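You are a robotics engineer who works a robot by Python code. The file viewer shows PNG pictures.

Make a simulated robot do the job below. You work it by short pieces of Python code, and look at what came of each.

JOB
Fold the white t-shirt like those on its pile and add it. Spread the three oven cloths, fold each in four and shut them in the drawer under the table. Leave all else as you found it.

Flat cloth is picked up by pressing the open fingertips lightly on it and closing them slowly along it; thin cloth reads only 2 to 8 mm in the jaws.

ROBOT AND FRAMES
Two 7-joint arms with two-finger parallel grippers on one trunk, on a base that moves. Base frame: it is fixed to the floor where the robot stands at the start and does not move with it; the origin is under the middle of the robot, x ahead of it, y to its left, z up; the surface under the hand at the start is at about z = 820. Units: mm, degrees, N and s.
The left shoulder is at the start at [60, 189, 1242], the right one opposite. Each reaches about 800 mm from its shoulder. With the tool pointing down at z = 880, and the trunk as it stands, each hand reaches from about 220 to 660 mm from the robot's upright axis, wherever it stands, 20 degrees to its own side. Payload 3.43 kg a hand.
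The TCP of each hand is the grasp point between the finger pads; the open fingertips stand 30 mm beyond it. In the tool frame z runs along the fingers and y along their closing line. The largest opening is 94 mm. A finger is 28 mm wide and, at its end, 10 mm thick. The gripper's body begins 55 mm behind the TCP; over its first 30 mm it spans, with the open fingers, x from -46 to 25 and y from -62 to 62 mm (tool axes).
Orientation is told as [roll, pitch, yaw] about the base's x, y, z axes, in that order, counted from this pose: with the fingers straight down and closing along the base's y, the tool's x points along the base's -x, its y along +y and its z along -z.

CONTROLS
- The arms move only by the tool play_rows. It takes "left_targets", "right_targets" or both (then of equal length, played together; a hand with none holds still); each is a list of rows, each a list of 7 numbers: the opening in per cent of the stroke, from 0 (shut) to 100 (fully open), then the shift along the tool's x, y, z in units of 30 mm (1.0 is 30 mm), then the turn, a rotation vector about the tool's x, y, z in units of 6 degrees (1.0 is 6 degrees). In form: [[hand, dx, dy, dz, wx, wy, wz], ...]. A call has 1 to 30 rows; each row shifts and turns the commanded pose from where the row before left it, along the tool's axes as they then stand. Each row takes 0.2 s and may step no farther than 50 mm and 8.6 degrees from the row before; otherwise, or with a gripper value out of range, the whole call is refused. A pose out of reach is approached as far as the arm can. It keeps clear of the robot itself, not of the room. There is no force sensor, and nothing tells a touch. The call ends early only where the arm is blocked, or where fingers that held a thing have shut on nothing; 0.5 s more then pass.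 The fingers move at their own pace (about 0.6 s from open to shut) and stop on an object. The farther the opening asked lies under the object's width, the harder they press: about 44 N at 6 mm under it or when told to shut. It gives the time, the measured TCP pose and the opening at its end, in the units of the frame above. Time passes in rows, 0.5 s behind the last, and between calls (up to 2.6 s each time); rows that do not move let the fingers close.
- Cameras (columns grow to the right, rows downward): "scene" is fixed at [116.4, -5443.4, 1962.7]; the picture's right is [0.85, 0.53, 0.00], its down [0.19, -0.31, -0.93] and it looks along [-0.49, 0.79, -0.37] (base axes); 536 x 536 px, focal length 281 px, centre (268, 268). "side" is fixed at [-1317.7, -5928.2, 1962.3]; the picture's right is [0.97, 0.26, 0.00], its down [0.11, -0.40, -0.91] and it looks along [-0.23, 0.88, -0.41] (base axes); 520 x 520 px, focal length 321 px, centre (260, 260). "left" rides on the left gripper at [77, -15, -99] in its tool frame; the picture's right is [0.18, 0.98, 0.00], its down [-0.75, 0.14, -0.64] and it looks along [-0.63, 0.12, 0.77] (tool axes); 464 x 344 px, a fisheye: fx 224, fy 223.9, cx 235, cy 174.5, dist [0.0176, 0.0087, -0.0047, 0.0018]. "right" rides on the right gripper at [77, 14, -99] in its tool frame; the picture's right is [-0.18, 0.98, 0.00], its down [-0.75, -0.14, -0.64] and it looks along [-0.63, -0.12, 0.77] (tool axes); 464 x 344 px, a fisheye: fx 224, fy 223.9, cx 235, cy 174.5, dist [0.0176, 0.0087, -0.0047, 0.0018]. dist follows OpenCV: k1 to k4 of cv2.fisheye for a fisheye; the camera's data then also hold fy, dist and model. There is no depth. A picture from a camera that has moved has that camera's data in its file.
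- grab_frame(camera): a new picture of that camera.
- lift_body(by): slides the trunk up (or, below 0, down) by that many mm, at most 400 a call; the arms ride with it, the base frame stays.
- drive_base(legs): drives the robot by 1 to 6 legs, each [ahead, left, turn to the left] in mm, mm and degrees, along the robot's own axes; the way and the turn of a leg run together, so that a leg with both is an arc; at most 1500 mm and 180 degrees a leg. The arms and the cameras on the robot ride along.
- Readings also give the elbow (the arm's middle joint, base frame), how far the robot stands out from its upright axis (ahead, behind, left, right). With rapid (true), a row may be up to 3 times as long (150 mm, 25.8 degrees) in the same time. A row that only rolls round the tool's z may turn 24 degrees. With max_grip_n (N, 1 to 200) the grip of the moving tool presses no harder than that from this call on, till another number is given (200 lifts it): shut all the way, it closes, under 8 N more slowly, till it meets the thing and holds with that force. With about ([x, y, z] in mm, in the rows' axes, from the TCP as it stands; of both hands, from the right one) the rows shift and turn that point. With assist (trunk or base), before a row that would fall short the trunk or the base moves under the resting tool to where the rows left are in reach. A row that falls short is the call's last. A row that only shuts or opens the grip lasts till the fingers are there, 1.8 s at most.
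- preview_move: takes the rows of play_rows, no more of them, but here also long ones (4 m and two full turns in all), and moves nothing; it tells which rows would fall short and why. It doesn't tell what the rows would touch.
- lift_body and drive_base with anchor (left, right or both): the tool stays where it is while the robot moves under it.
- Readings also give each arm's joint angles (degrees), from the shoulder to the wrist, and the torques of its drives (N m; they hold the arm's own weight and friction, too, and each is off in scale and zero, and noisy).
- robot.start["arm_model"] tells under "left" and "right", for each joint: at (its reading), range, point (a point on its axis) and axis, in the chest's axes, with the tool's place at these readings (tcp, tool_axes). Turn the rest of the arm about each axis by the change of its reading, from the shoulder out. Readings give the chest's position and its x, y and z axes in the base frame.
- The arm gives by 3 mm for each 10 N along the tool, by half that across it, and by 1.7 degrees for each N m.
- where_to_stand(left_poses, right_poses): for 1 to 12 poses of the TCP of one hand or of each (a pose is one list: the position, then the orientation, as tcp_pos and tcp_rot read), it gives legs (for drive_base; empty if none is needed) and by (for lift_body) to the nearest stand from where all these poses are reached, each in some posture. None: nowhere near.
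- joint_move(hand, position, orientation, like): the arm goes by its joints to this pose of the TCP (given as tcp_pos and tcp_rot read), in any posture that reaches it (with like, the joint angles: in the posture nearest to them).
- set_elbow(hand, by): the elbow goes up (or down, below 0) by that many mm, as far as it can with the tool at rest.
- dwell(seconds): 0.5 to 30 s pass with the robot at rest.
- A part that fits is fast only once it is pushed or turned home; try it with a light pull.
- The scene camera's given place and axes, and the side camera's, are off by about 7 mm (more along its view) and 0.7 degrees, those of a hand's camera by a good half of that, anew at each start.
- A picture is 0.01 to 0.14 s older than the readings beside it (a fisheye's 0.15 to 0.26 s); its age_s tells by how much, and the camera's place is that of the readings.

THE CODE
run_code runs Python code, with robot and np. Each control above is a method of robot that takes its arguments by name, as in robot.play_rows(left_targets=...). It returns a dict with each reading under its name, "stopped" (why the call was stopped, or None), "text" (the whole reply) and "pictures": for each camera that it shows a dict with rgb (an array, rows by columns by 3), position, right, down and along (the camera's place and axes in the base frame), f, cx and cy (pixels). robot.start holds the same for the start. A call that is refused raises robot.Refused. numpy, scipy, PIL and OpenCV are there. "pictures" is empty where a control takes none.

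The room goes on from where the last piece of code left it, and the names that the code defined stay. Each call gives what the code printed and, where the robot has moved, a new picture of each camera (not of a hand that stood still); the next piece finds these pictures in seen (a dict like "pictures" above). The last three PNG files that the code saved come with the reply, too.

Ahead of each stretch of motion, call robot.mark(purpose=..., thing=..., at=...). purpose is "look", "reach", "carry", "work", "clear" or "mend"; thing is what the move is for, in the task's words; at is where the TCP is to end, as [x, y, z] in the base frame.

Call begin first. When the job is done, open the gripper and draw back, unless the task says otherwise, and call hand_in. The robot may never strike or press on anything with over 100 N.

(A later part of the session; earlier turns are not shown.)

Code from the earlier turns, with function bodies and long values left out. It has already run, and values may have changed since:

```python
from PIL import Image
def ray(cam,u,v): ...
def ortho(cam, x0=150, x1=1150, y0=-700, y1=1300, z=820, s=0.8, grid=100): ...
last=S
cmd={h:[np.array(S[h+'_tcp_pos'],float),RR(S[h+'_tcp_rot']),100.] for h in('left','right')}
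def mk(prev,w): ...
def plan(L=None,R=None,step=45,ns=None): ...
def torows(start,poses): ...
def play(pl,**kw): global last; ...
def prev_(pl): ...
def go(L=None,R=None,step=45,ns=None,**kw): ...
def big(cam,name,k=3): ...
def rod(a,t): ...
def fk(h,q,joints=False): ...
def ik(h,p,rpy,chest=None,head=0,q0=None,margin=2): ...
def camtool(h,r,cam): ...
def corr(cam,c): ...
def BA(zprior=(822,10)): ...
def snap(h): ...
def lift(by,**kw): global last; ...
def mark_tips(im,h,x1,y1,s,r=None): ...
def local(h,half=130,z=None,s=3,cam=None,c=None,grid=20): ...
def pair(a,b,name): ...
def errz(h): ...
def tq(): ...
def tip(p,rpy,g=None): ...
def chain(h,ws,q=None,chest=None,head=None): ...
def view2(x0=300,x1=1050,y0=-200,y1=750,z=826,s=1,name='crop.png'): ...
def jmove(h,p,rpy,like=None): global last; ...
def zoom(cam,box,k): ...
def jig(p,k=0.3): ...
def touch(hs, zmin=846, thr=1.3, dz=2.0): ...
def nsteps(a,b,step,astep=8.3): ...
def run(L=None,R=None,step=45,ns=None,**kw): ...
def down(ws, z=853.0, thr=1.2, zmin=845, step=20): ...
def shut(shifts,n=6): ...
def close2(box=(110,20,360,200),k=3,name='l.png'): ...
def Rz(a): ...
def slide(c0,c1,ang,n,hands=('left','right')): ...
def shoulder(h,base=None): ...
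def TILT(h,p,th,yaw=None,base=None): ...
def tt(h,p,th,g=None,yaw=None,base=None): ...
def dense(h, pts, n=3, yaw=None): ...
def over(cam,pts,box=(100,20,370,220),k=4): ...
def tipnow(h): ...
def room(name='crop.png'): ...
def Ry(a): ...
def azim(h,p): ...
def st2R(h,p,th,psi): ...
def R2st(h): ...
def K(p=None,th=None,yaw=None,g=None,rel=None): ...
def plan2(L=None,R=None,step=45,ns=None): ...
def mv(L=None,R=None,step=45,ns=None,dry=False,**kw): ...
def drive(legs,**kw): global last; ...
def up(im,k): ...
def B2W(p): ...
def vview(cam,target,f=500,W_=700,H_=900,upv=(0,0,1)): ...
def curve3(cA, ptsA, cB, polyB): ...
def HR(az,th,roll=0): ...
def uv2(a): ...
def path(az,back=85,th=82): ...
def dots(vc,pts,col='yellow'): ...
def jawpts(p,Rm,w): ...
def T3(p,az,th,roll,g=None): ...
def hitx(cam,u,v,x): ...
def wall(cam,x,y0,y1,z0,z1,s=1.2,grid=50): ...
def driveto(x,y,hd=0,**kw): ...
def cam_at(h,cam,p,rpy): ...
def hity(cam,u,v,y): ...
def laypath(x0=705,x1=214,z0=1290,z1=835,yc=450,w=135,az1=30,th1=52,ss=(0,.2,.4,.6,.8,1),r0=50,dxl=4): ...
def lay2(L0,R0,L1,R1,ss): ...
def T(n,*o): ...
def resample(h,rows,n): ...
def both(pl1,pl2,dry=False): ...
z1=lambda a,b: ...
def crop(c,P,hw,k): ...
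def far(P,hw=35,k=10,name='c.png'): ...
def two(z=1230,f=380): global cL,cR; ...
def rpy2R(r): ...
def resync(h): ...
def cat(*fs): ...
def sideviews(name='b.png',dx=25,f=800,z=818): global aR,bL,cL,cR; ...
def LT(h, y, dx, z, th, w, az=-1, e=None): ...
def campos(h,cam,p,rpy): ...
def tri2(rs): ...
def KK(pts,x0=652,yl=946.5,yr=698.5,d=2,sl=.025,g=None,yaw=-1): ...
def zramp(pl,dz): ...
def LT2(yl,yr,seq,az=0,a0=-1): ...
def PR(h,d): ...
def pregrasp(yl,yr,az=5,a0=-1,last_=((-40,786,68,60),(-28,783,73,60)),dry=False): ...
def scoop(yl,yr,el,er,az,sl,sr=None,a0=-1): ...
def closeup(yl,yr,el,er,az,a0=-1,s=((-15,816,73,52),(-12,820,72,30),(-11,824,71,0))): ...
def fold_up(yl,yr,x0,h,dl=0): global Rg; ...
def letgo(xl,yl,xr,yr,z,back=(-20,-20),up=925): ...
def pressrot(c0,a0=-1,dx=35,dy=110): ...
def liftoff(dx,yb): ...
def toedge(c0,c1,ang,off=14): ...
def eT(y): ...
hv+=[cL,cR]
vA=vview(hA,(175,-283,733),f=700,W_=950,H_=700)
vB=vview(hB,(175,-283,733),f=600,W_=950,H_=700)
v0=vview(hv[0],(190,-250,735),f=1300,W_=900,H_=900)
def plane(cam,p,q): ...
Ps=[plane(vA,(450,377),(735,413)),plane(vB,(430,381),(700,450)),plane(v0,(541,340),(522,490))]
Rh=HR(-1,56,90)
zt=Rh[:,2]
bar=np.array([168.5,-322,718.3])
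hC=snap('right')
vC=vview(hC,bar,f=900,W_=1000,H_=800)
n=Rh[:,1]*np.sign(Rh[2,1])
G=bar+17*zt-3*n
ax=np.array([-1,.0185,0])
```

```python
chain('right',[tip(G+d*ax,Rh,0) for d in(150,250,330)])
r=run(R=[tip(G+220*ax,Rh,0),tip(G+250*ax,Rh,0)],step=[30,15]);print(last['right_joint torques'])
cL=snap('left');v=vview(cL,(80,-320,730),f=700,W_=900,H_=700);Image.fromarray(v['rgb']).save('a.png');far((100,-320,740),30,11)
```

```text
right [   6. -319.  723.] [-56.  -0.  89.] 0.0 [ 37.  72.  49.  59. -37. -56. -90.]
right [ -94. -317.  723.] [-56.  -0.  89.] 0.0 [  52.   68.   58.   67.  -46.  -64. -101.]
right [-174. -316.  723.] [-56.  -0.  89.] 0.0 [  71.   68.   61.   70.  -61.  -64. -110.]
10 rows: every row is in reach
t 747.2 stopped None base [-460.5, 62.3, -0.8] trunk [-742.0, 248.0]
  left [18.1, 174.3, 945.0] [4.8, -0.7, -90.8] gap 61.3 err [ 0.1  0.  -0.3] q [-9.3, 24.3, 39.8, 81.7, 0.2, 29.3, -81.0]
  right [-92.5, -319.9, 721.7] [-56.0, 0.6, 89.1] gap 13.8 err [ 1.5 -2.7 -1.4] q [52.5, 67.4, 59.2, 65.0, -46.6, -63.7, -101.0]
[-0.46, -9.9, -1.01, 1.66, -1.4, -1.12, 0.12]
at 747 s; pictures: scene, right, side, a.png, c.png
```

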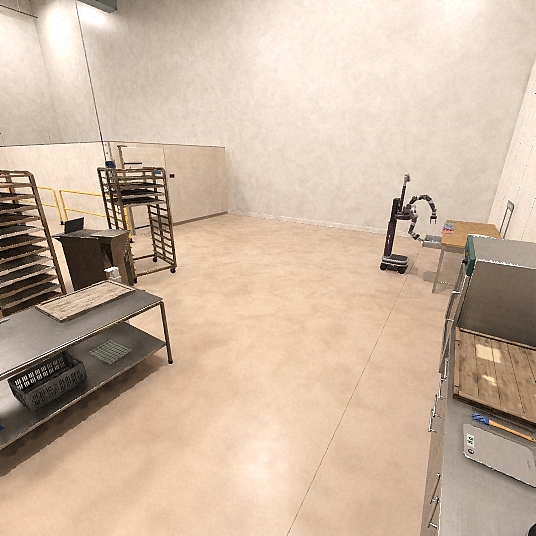

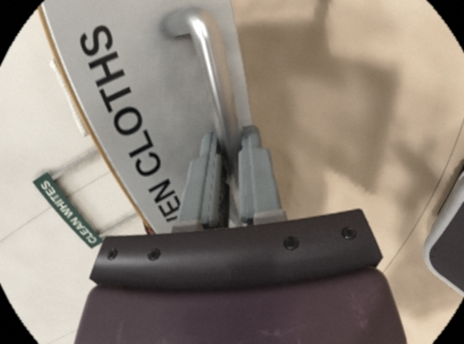

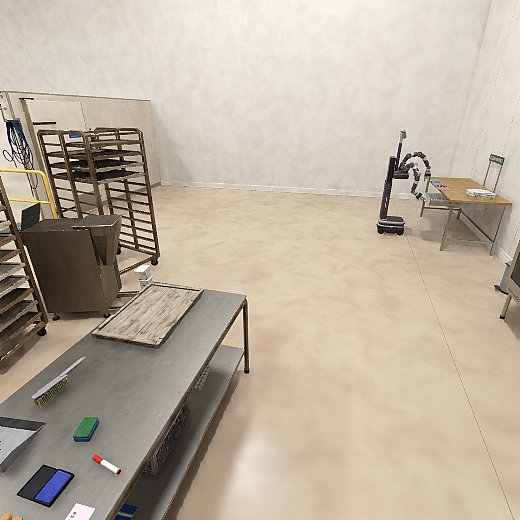

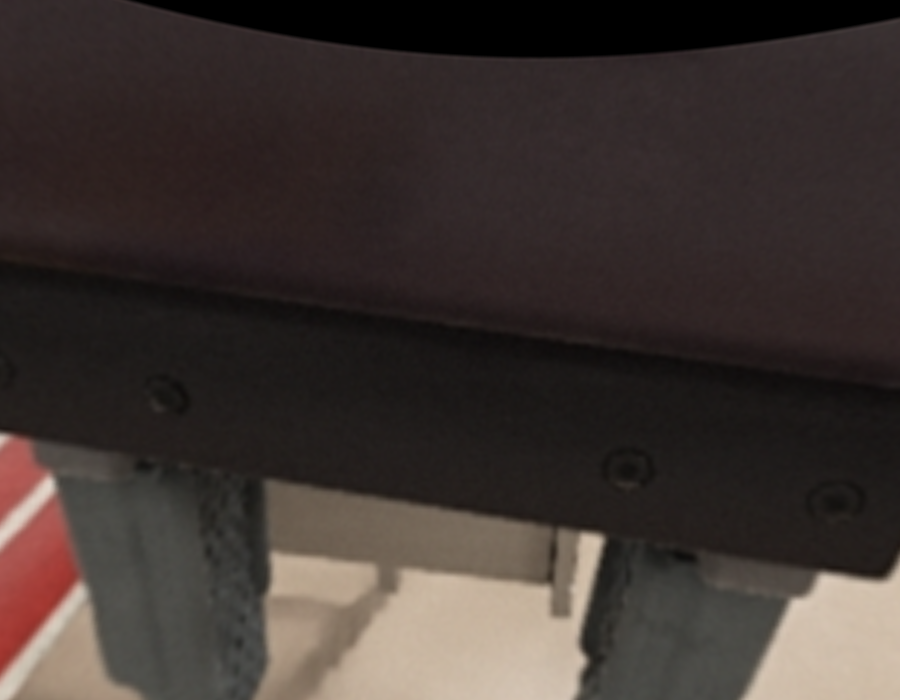

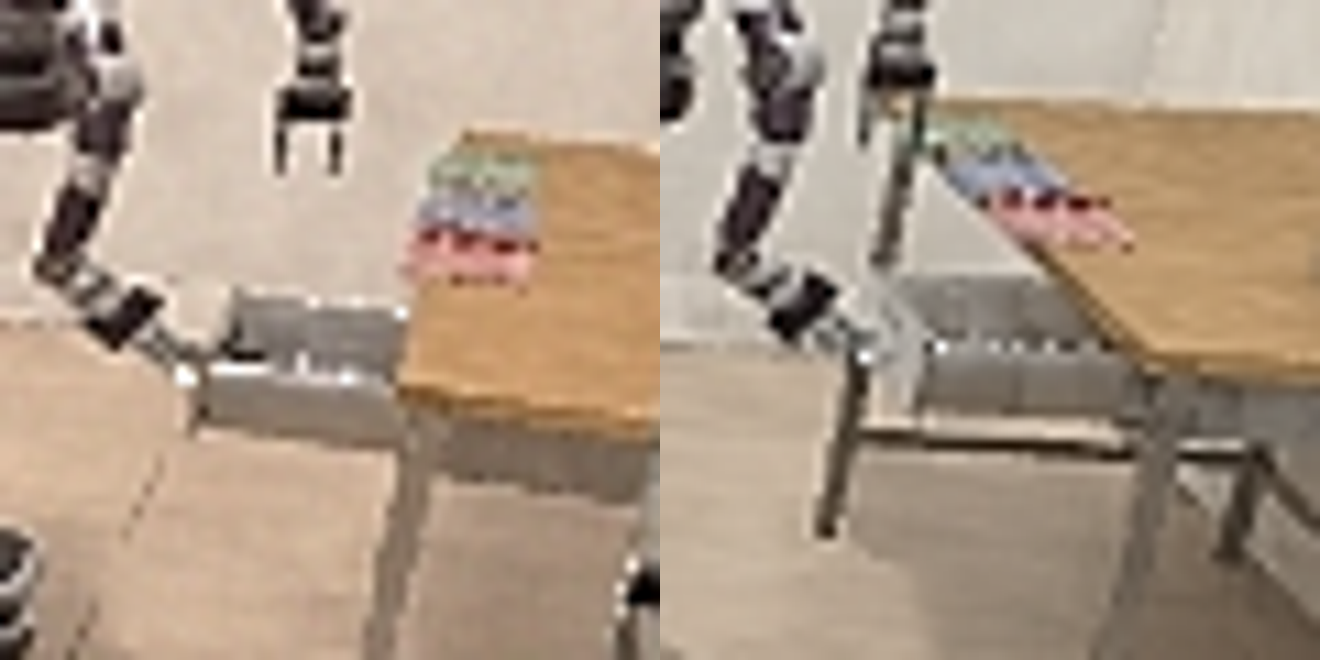

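```python
G2=G+250*ax+[0,-2.7,-1.4];ax2=np.array([-1,.008,-.004]);dopen=250
for d in(28,55,80):
    r=run(R=[tip(G2+d*ax2,Rh,0)],step=14);e=np.array(last['right_tcp_pos'])-cmd['right'][0];dopen=250+d
    if e[0]>4.5: print('end stop');break
print(dopen,last['right_joint torques'])
```

```text
3 rows: every row is in reach
t 748.2 stopped None base [-460.4, 62.4, -0.8] trunk [-742.0, 248.0]
  left [18.0, 175.2, 945.0] [4.8, -0.8, -90.8] gap 61.3 err [ 0.   0.9 -0.3] q [-9.4, 24.4, 39.7, 81.6, 0.1, 29.4, -80.9]
  right [-120.6, -319.9, 721.4] [-56.1, 0.6, 89.2] gap 13.8 err [ 1.4 -0.3 -0.2] q [58.6, 67.3, 60.7, 66.1, -51.4, -64.3, -104.0]
2 rows: every row is in reach
t 749.1 stopped None base [-460.5, 62.3, -0.8] trunk [-742.0, 248.0]
  left [18.2, 175.1, 944.8] [4.8, -0.8, -90.8] gap 61.3 err [ 0.2  0.8 -0.5] q [-9.4, 24.5, 39.7, 81.5, 0.1, 29.4, -80.9]
  right [-148.6, -319.9, 721.1] [-56.2, 0.5, 89.3] gap 13.8 err [ 0.4 -0.5 -0.4] q [65.4, 67.4, 61.9, 66.9, -56.9, -64.2, -107.0]
2 rows: every row is in reach
t 749.8 stopped None base [-460.4, 62.3, -0.8] trunk [-742.0, 248.0]
  left [17.8, 175.0, 945.1] [4.8, -0.8, -90.8] gap 61.3 err [-0.2  0.7 -0.2] q [-9.3, 24.4, 39.7, 81.5, 0.1, 29.4, -80.9]
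  right [-173.7, -319.8, 720.6] [-56.4, 0.4, 89.5] gap 13.8 err [ 0.3 -0.6 -0.8] q [72.3, 67.5, 62.5, 67.6, -62.5, -63.4, -109.5]
330 [0.46, -9.17, -1.71, 1.19, -0.27, -0.5, 0.31]
at 750 s; pictures: scene, right, side
```

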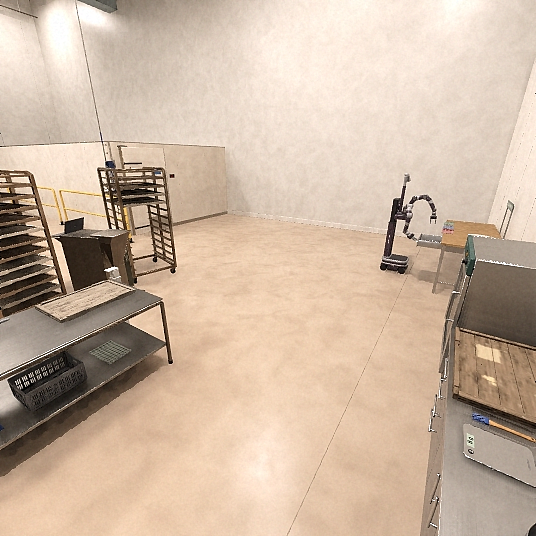

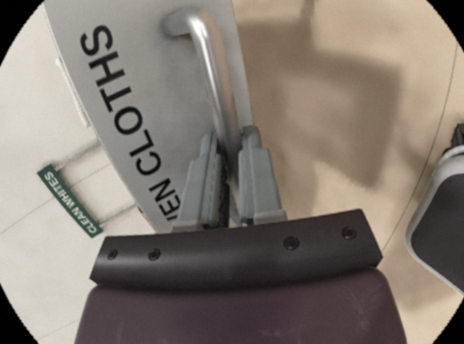

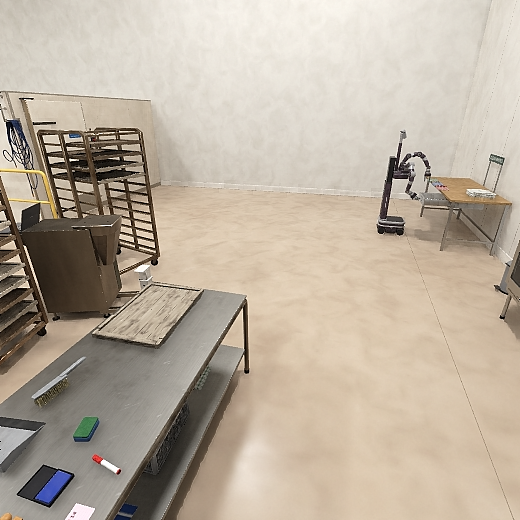

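```python
Gopen=tipnow('right').copy();print(Gopen)
robot.mark(purpose='clear',thing='drawer',at=[-45,-280,950])
pl=cat(lambda:plan(R=[tip(Gopen,Rh,40),tip(Gopen-44*zt,Rh,40)],step=25,ns=[2,0]),lambda:plan2(R=[K((-186,-318,800),38,85,45),K((-135,-305,875),20,87,55),K((-40,-280,925),8,89,64)]))
r=prev_(pl);assert 'every row' in r['text'];r=play(pl)
dA=snap('right');Image.fromarray(dA['rgb']).resize((1160,860),Image.BICUBIC).save('b.png')
pair(ortho(dA,-200,260,-620,-40,z=692,s=1.6,grid=50),ortho(dA,-200,260,-620,-40,z=782,s=1.6,grid=50),'a.png')
```

```text
[-149.085831   -319.65169013  704.58660792]
15 rows: every row is in reach
t 753.9 stopped None base [-460.5, 62.3, -0.8] trunk [-742.0, 248.0]
  left [17.8, 175.3, 945.2] [4.8, -0.8, -90.8] gap 61.3 err [-0.2  1.  -0.1] q [-9.4, 24.2, 39.8, 81.7, 0.1, 29.3, -80.8]
  right [-44.4, -277.9, 954.3] [-7.7, 3.2, 88.6] gap 59.7 err [-0.5  0.5 -0.4] q [21.9, 20.5, 33.8, 99.0, -0.6, 18.2, -110.8]
at 754 s; pictures: scene, right, side, b.png, a.png
```

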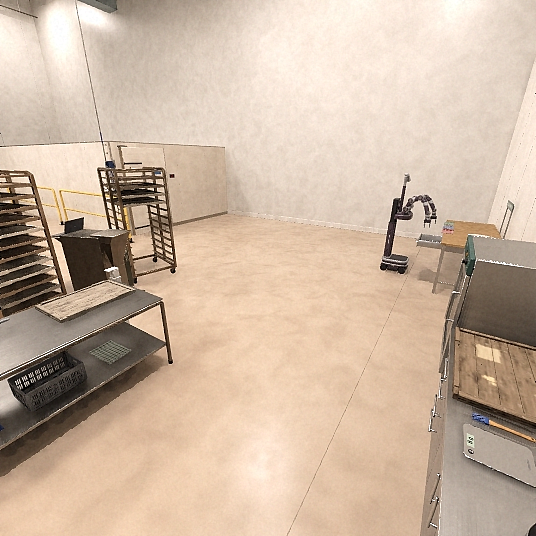

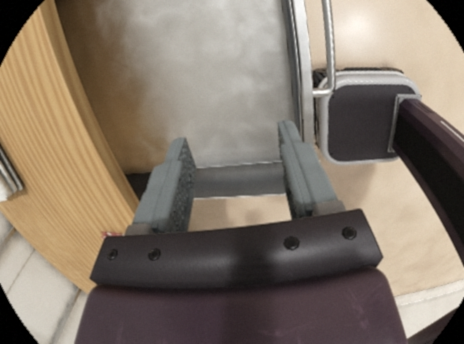

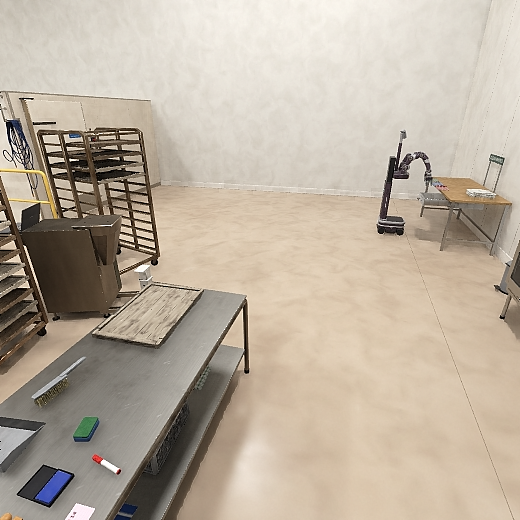

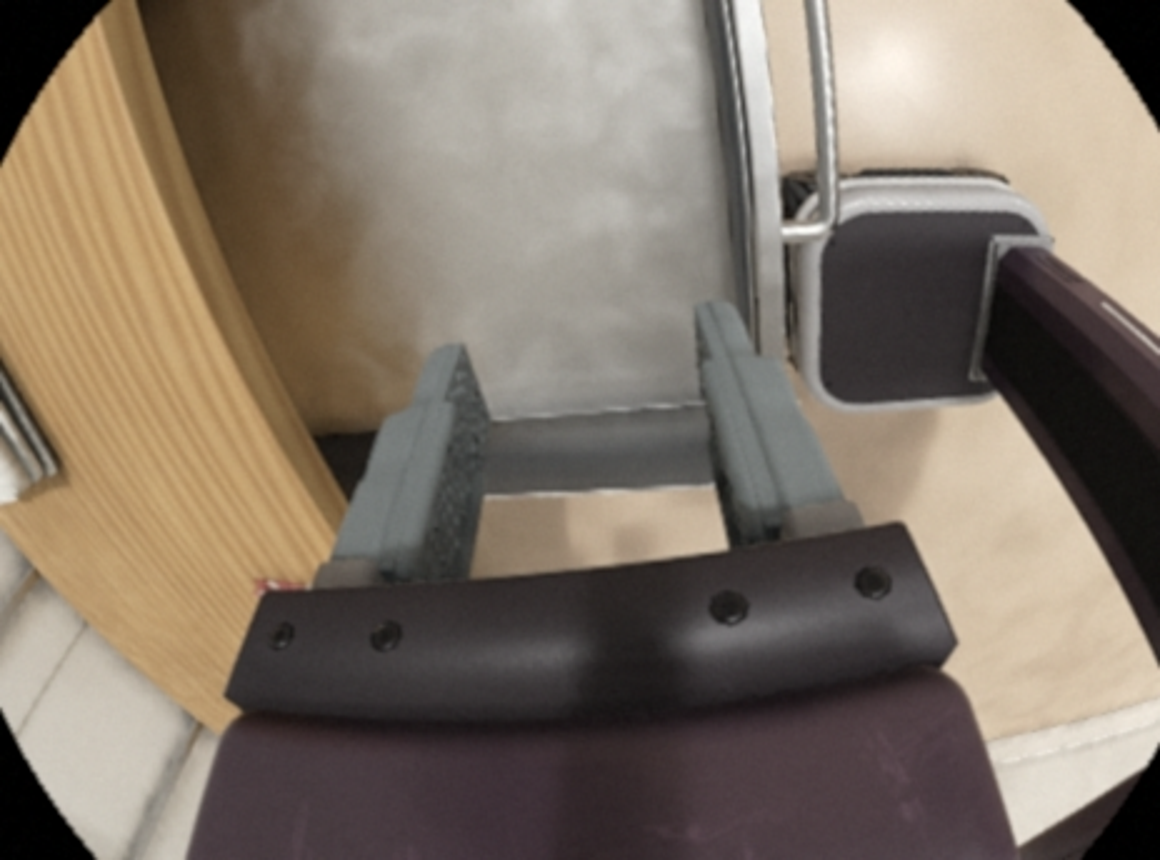

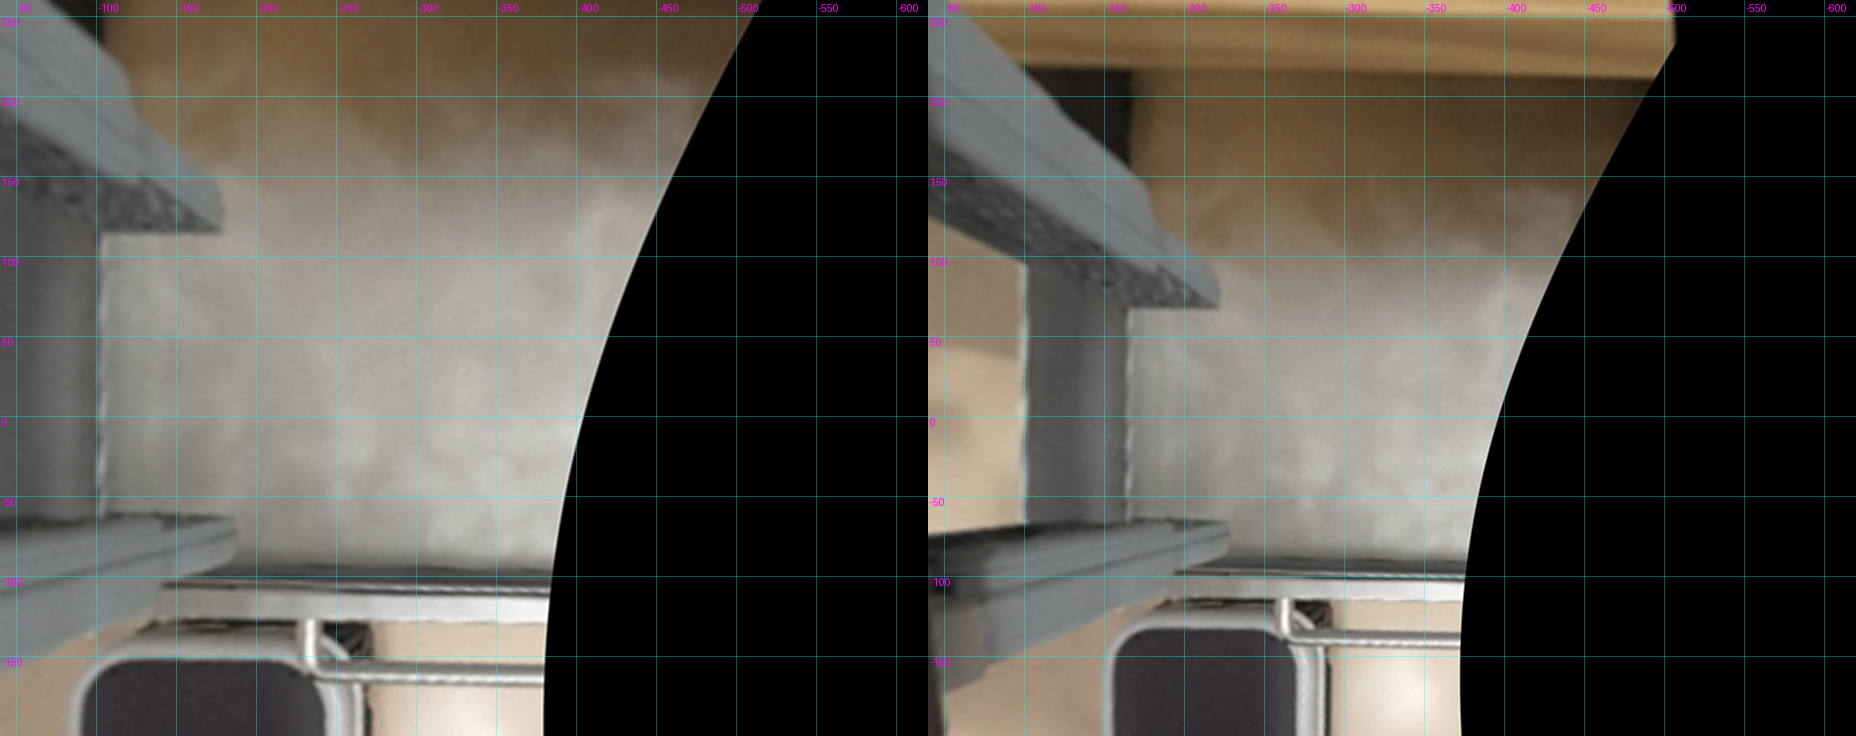

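```python
robot.mark(purpose='reach',thing='red oven cloth',at=[172,80,835])
mv(L=[K((22,150,925),6,-91,64)],R=[K((20,-25,925),6,89,64)])
driveto(-255,80,-1)
cL,cR=view2(130,390,-90,250,829,2.8,'a.png')
def pregrasp3(yl,yr,az=11,a0=-1,last_=((-52,796,62,60),(-40,794,66,60)),dry=False):
    el,er=eT(yl),eT(yr);g=64
    pl=cat(lambda:plan2([K((el-30,yl+6,915),18,-92,g),K((el-62,yl,888),34,-92,g)],[K((er-30,yr-6,915),18,90,g),K((er-62,yr,888),34,90,g)]),
       lambda:plan([T3((el-56,yl,852),a0-az-2,52,-90,g)]+[LT('left',yl,*q,az=a0-az) for q in last_],[T3((er-56,yr,852),a0+az+2,52,90,g)]+[LT('right',yr,*q,az=a0+az) for q in last_],step=[40,28,16]))
    r=prev_(pl)
    if dry or 'every row' not in r['text']: return pl
    r=play(pl);print(last['left_elbow'],last['right_elbow']);return not r['stopped']
ok=pregrasp3(155,5)
if ok is True: sideviews(dx=15,f=900,z=818);old=(bL,aR)
```

```text
6 rows: every row is in reach
t 755.7 stopped None base [-460.5, 62.3, -0.8] trunk [-742.0, 248.0]
  left [19.5, 151.4, 954.6] [5.6, -1.3, -91.3] gap 61.3 err [ 0.6  0.7 -0.2] q [-12.5, 23.7, 39.0, 81.4, 0.1, 30.0, -78.1]
  right [16.3, -25.1, 954.5] [-6.1, -1.4, 89.0] gap 59.7 err [-0.7  0.6 -0.3] q [-14.6, 28.7, 29.2, 88.5, -0.7, 27.3, -74.4]
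t 757.8 stopped None base [-262.5, 76.6, -0.9] trunk [-743.0, 247.0]
  left [224.6, 165.9, 953.9] [5.7, -1.3, -91.7] gap 61.3 err [0. 0. 0.] q [-12.6, 23.5, 39.1, 81.6, 0.0, 29.7, -78.0]
  right [220.2, -10.9, 953.9] [-6.0, -1.4, 88.5] gap 59.7 err [0. 0. 0.] q [-14.6, 28.7, 29.2, 88.4, -0.6, 27.3, -74.5]
10 rows: every row is in reach
t 760.6 stopped None base [-262.6, 76.6, -0.9] trunk [-743.0, 247.0]
  left [152.8, 158.7, 834.1] [66.2, 0.0, -102.3] gap 61.3 err [-1.7  0.5  0.5] q [-21.8, 35.9, 84.1, 75.1, 9.9, -81.0, -87.3]
  right [150.5, 2.4, 834.1] [-65.9, 0.1, 99.8] gap 59.7 err [-1.1  0.   0.5] q [-27.0, 39.9, 76.8, 79.6, 14.8, -81.6, -85.6]
[2.0, 184.1, 1187.9] [4.1, -11.2, 1187.9]
at 761 s; pictures: scene, right, left, side, a.png, b.png
```

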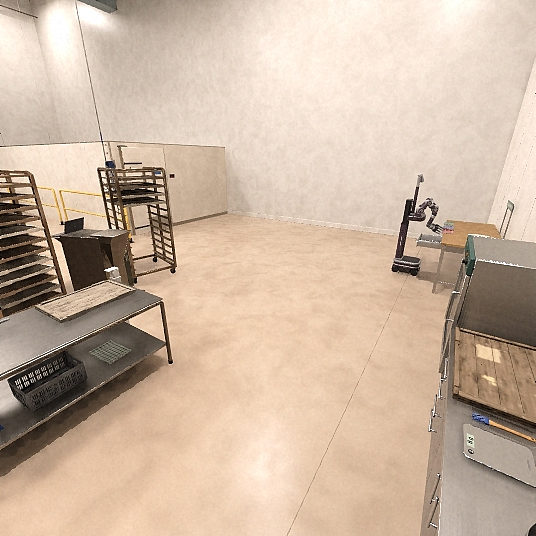

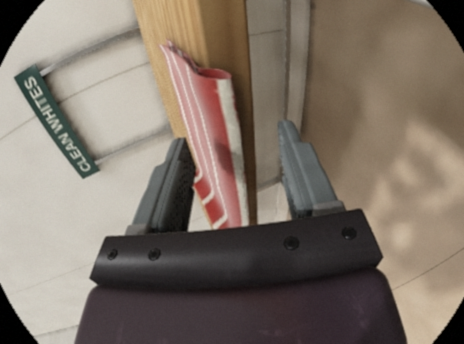

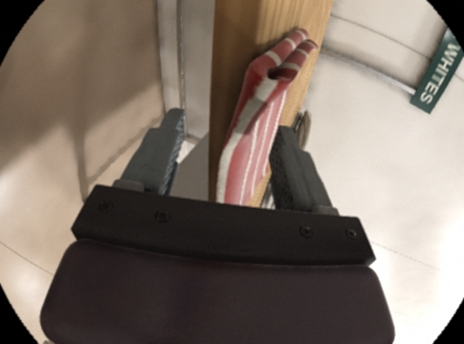

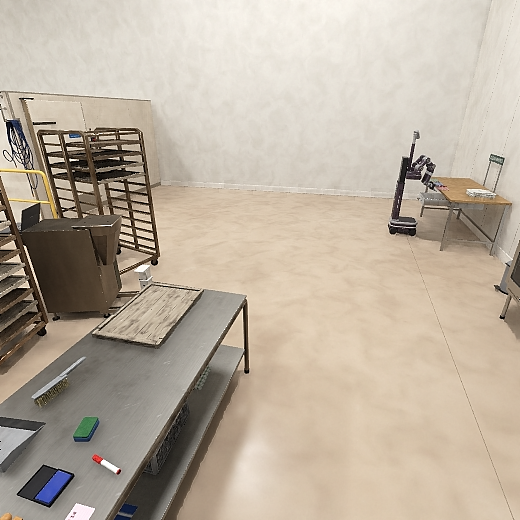

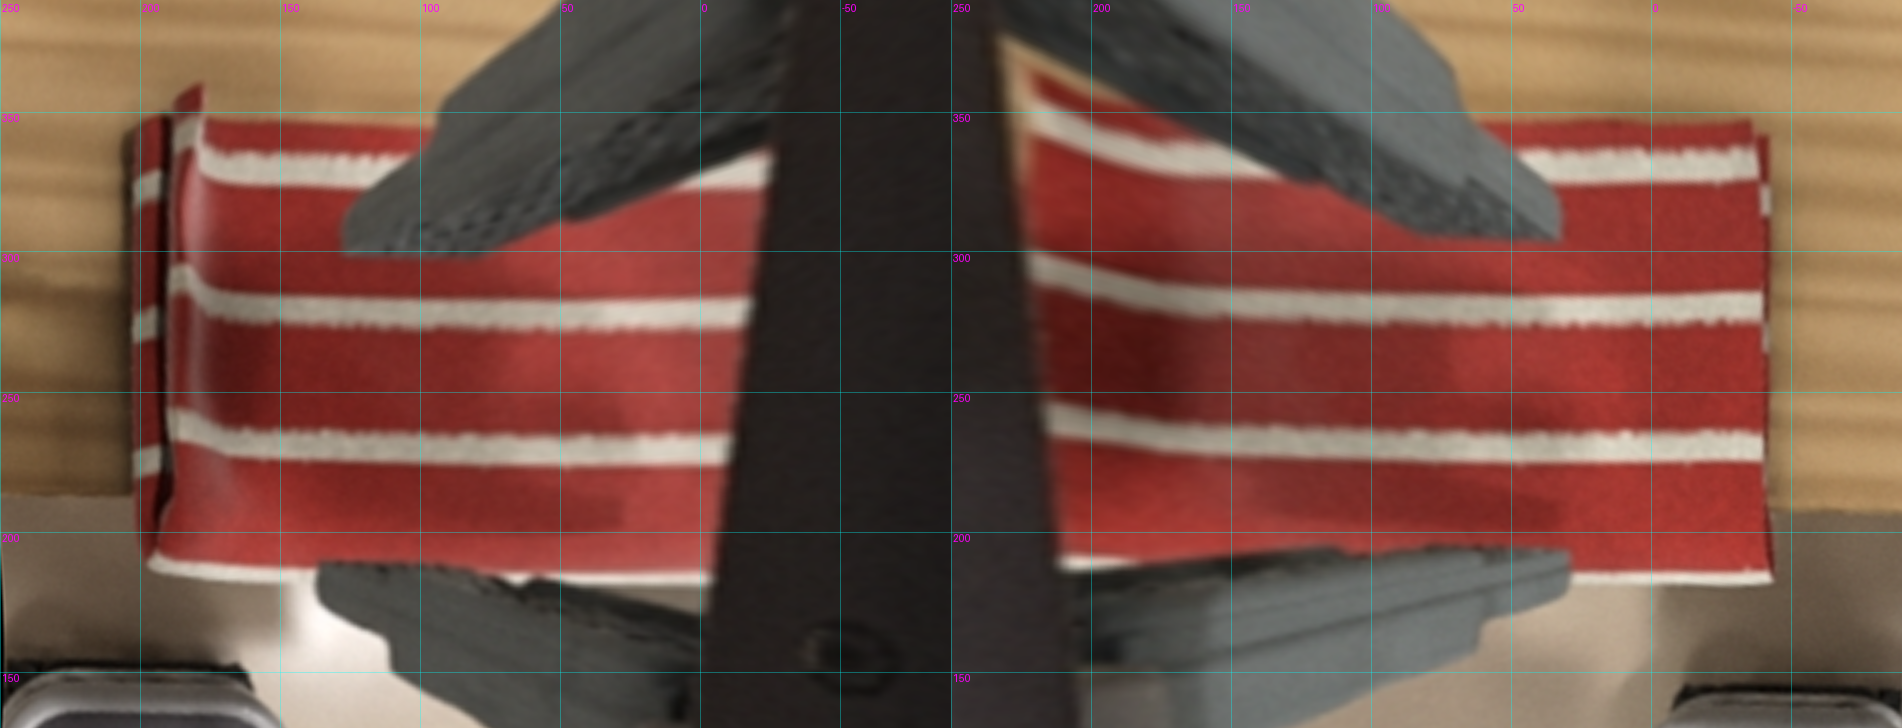

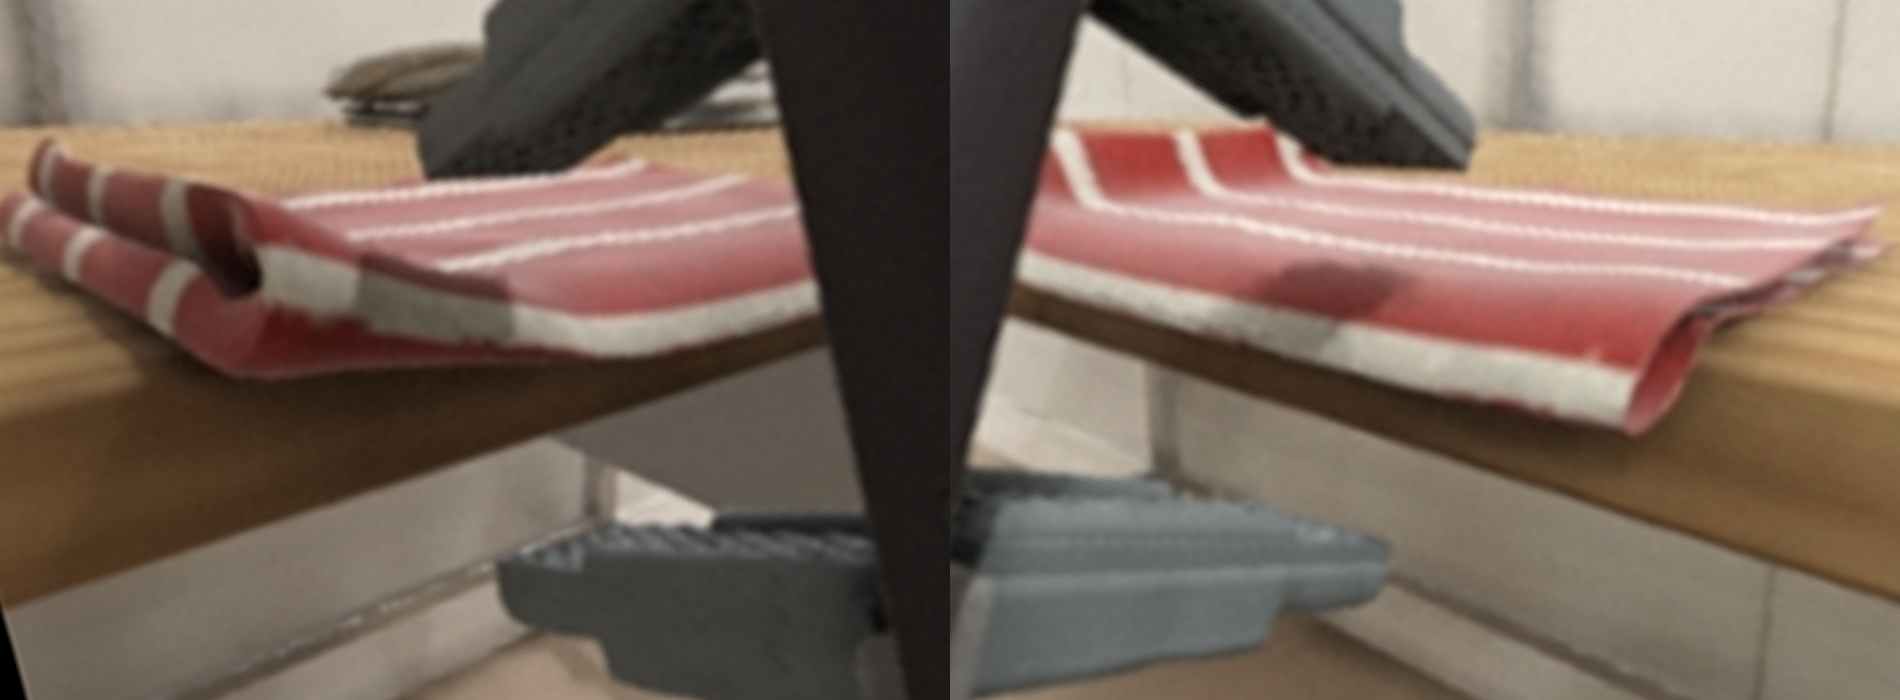

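```python
import inspect
print(last['text'][-1500:])
for h in ('left','right'):
    print(h,tipnow(h))
```

```text
t: 760.6
left_tcp_pos: [152.8, 158.7, 834.1]
left_tcp_rot: [66.2, 0.0, -102.3]
left_finger_gap: 61.3
left_joint angles: [-21.8, 35.9, 84.1, 75.1, 9.9, -81.0, -87.3]
left_joint torques: [0.31, -10.09, -5.1, -0.1, 0.04, -1.05, -0.1]
left_elbow: [2.0, 184.1, 1187.9]
right_tcp_pos: [150.5, 2.4, 834.1]
right_tcp_rot: [-65.9, 0.1, 99.8]
right_finger_gap: 59.7
right_joint angles: [-27.0, 39.9, 76.8, 79.6, 14.8, -81.6, -85.6]
right_joint torques: [0.5, -9.05, -4.62, -0.76, 0.01, -0.87, 0.0]
right_elbow: [4.1, -11.2, 1187.9]
left joints allow a turn about the tool's z of: [80.0, -260.0]
right joints allow a turn about the tool's z of: [260.0, -80.0]
trunk travel left (down, up): [-743.0, 247.0]
robot x, y, heading: [-262.6, 76.6, -0.9]
stands out: [450.0, 260.0, 270.0, 280.0]
chest position: [-256.7, 79.7, 1167.7]
chest axes: [[0.9998, -0.0197, -0.0009], [0.0197, 0.9998, -0.0001], [0.0009, 0.0001, 1.0]]
left [181.30295415 152.4630409  821.40636373]
right [178.60922199   7.11887231 821.40636373]
at 761 s; pictures: none, as the robot has not moved
```

```python
robot.mark(purpose="reach",thing="red oven cloth",at=[178,80,835])
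scoop(155,5,209,206,11,[(-18,796),(-6,798),(-6,804),(-7,812)])
print(last['stopped'],tipnow('left'),tipnow('right'))
```

```text
5 rows: every row is in reach
t 762.1 stopped None base [-262.5, 76.6, -0.9] trunk [-743.0, 247.0]
  left [181.4, 159.4, 849.9] [73.1, 0.2, -102.0] gap 61.3 err [-1.1  0.3  0.4] q [-19.1, 37.7, 83.3, 70.7, 8.0, -84.8, -88.5]
  right [178.2, 1.3, 849.9] [-72.8, 0.1, 99.9] gap 59.8 err [-1.2 -0.2  0.4] q [-23.9, 41.5, 76.1, 75.6, 12.4, -85.8, -87.1]
None [210.57948044 153.17637514 840.68914268] [207.63789765   6.52309441 840.68914268]
at 762 s; pictures: scene, right, left, side, b.png
```

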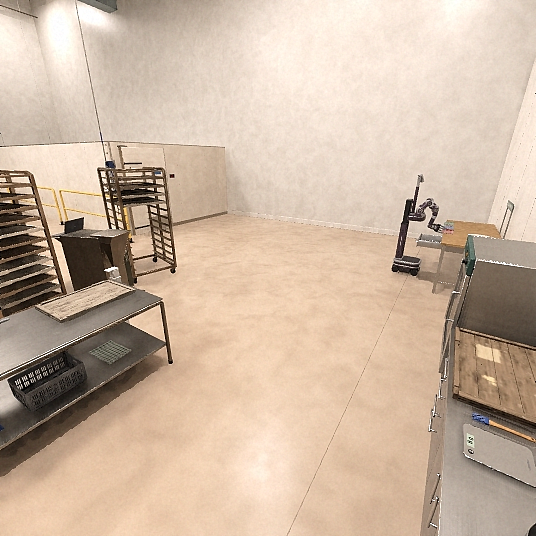

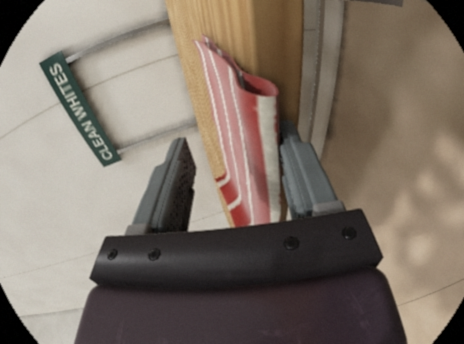

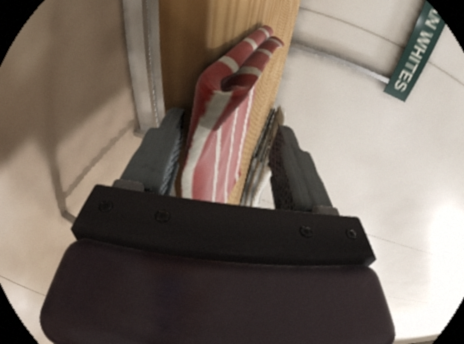

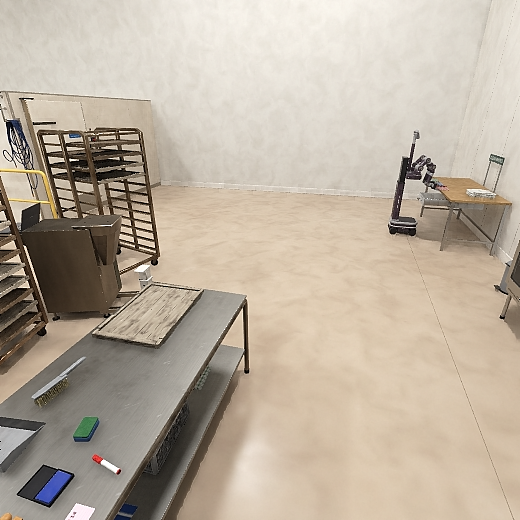

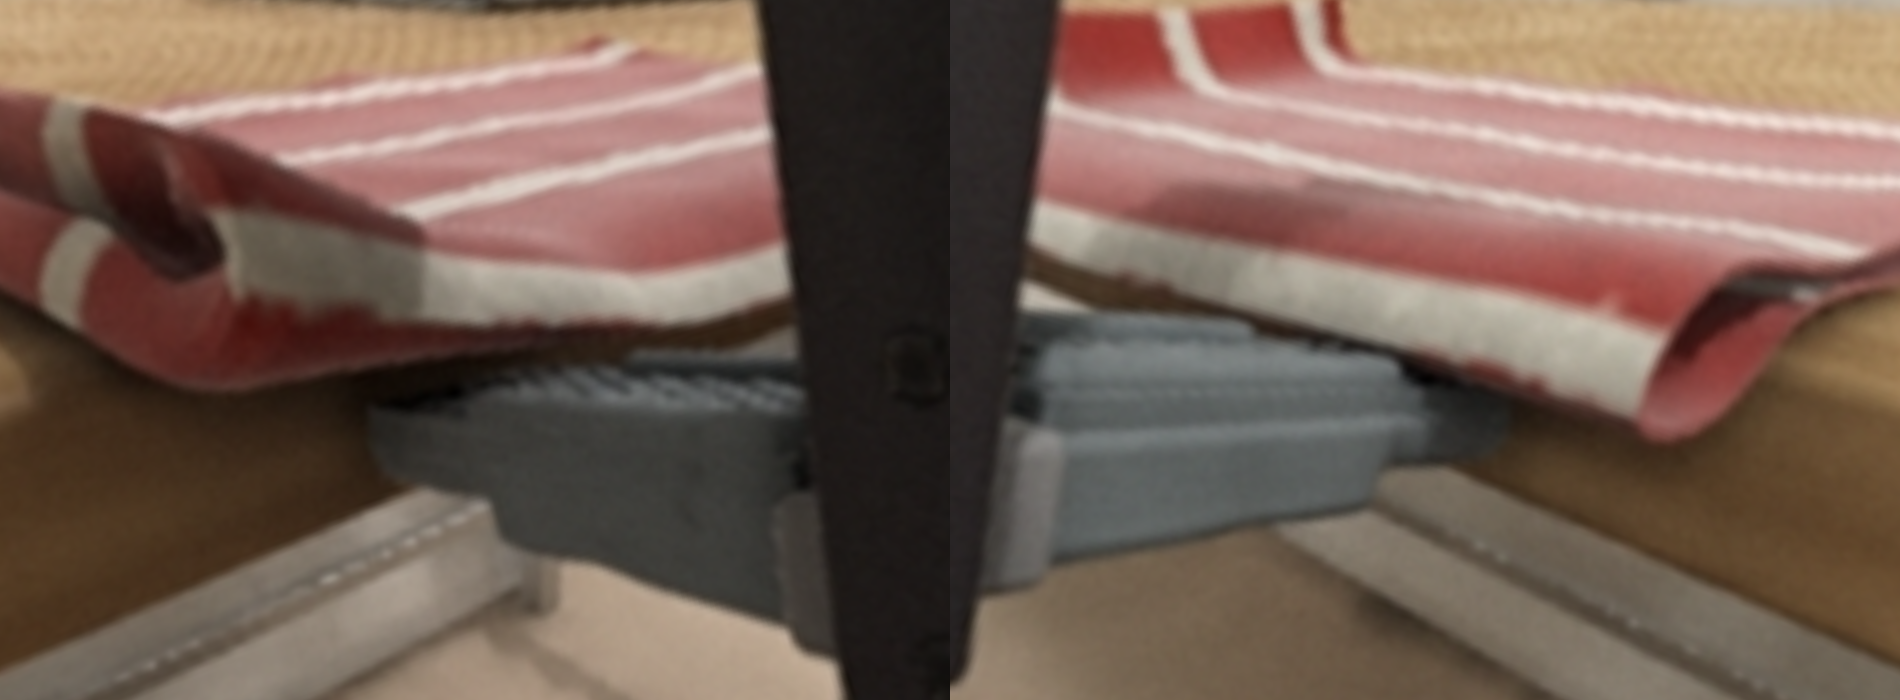

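```python
closeup(155,5,209,206,11,s=((-7,817,73,52),(-5,823,72,30),(-5,829,71,0)))
Rg={k:cmd[k][1].copy() for k in cmd}
print(last['left_finger_gap'],last['right_finger_gap'])
```

```text
6 rows: every row is in reach
t 764.0 stopped None base [-262.5, 76.6, -0.9] trunk [-743.0, 247.0]
  left [175.1, 161.0, 839.5] [70.9, 0.2, -102.0] gap 6.3 err [-1.2  0.1  0.7] q [-19.2, 38.7, 83.3, 70.7, 8.1, -83.6, -88.4]
  right [172.1, -0.2, 839.6] [-71.2, 0.2, 99.9] gap 6.0 err [-1.  -0.3  0.8] q [-24.2, 42.9, 76.3, 75.1, 12.6, -85.2, -87.0]
[204. 155. 829.] [201.   5. 829.]
6.3 6.0
at 764 s; pictures: scene, right, left, side, b.png
```

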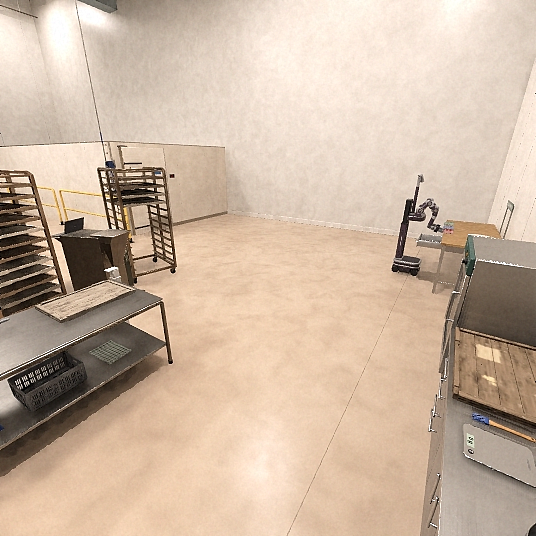

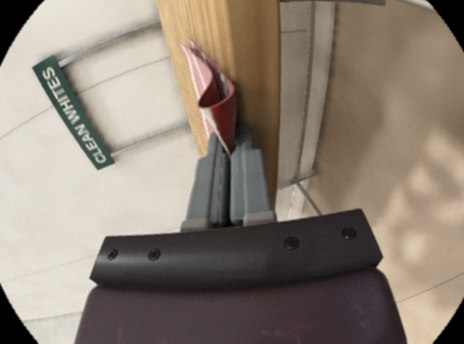

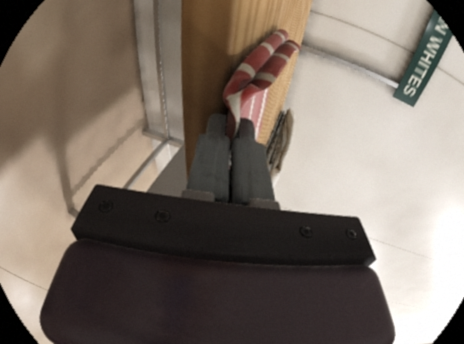

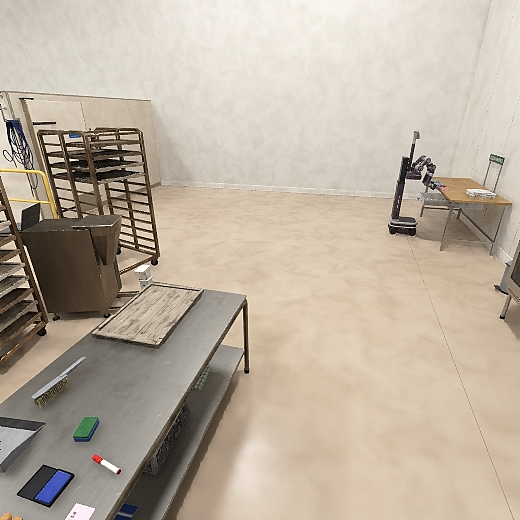

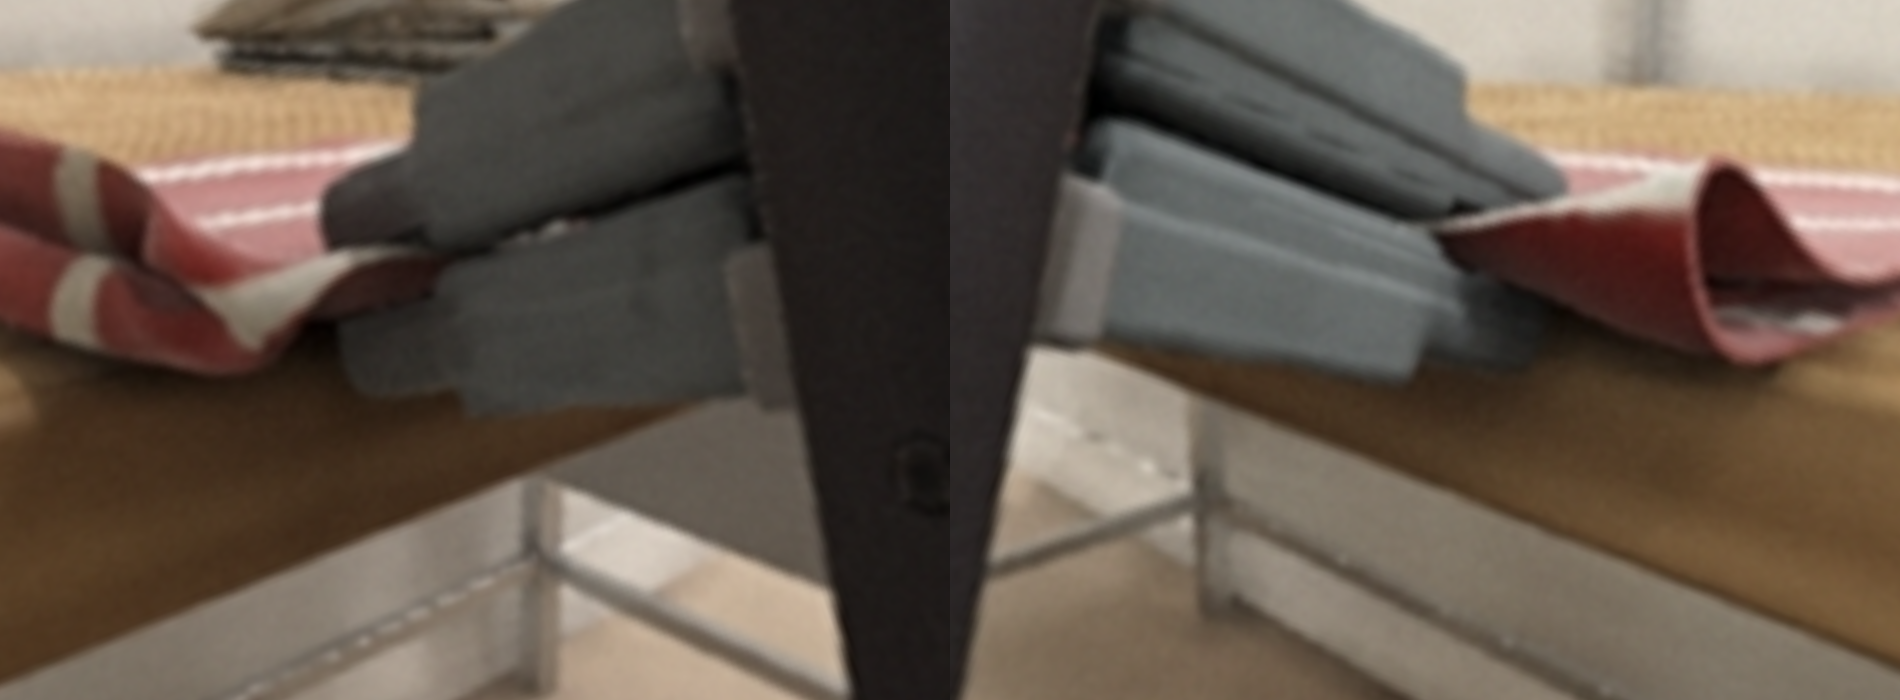

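```python
robot.mark(purpose="carry",thing="red oven cloth",at=[10,-300,725])
tl,tr=tipnow('left'),tipnow('right')
def PW(h,p0,dx,dz,d,g=0,dy=0): return tip(p0+Rz(-1)@np.array([dx,dy,dz]),PR(h,d),g)
seq=[(8,30,5),(22,85,18),(25,135,30),(20,175,38)]
pl=plan([PW('left',tl,*s) for s in seq],[PW('right',tr,*s) for s in seq],step=26)
r=prev_(pl)
if 'every row' in r['text']:
    r=play(pl)
    print(last['left_elbow'],last['right_elbow'],tipnow('left'),tipnow('right'))
    sideviews(dx=20,f=450,z=930)
```

```text
10 rows: every row is in reach
t 766.4 stopped None base [-262.6, 76.6, -0.9] trunk [-743.0, 247.0]
  left [207.2, 161.0, 1029.6] [33.7, -6.5, -99.8] gap 6.2 err [-1.   0.7  0.8] q [-12.0, 4.3, 36.8, 111.2, -28.5, -7.3, -55.3]
  right [203.7, -0.8, 1029.7] [-33.5, -6.5, 97.6] gap 5.5 err [-1.3 -0.3  0.9] q [-15.5, 4.0, 38.1, 109.2, -16.8, -5.6, -64.0]
[-56.1, 234.9, 1422.9] [-63.0, -75.2, 1421.1] [ 223.9969539   154.65095187 1004.        ] [ 220.9969539     4.65095187 1004.        ]
at 767 s; pictures: scene, right, left, side, b.png
```

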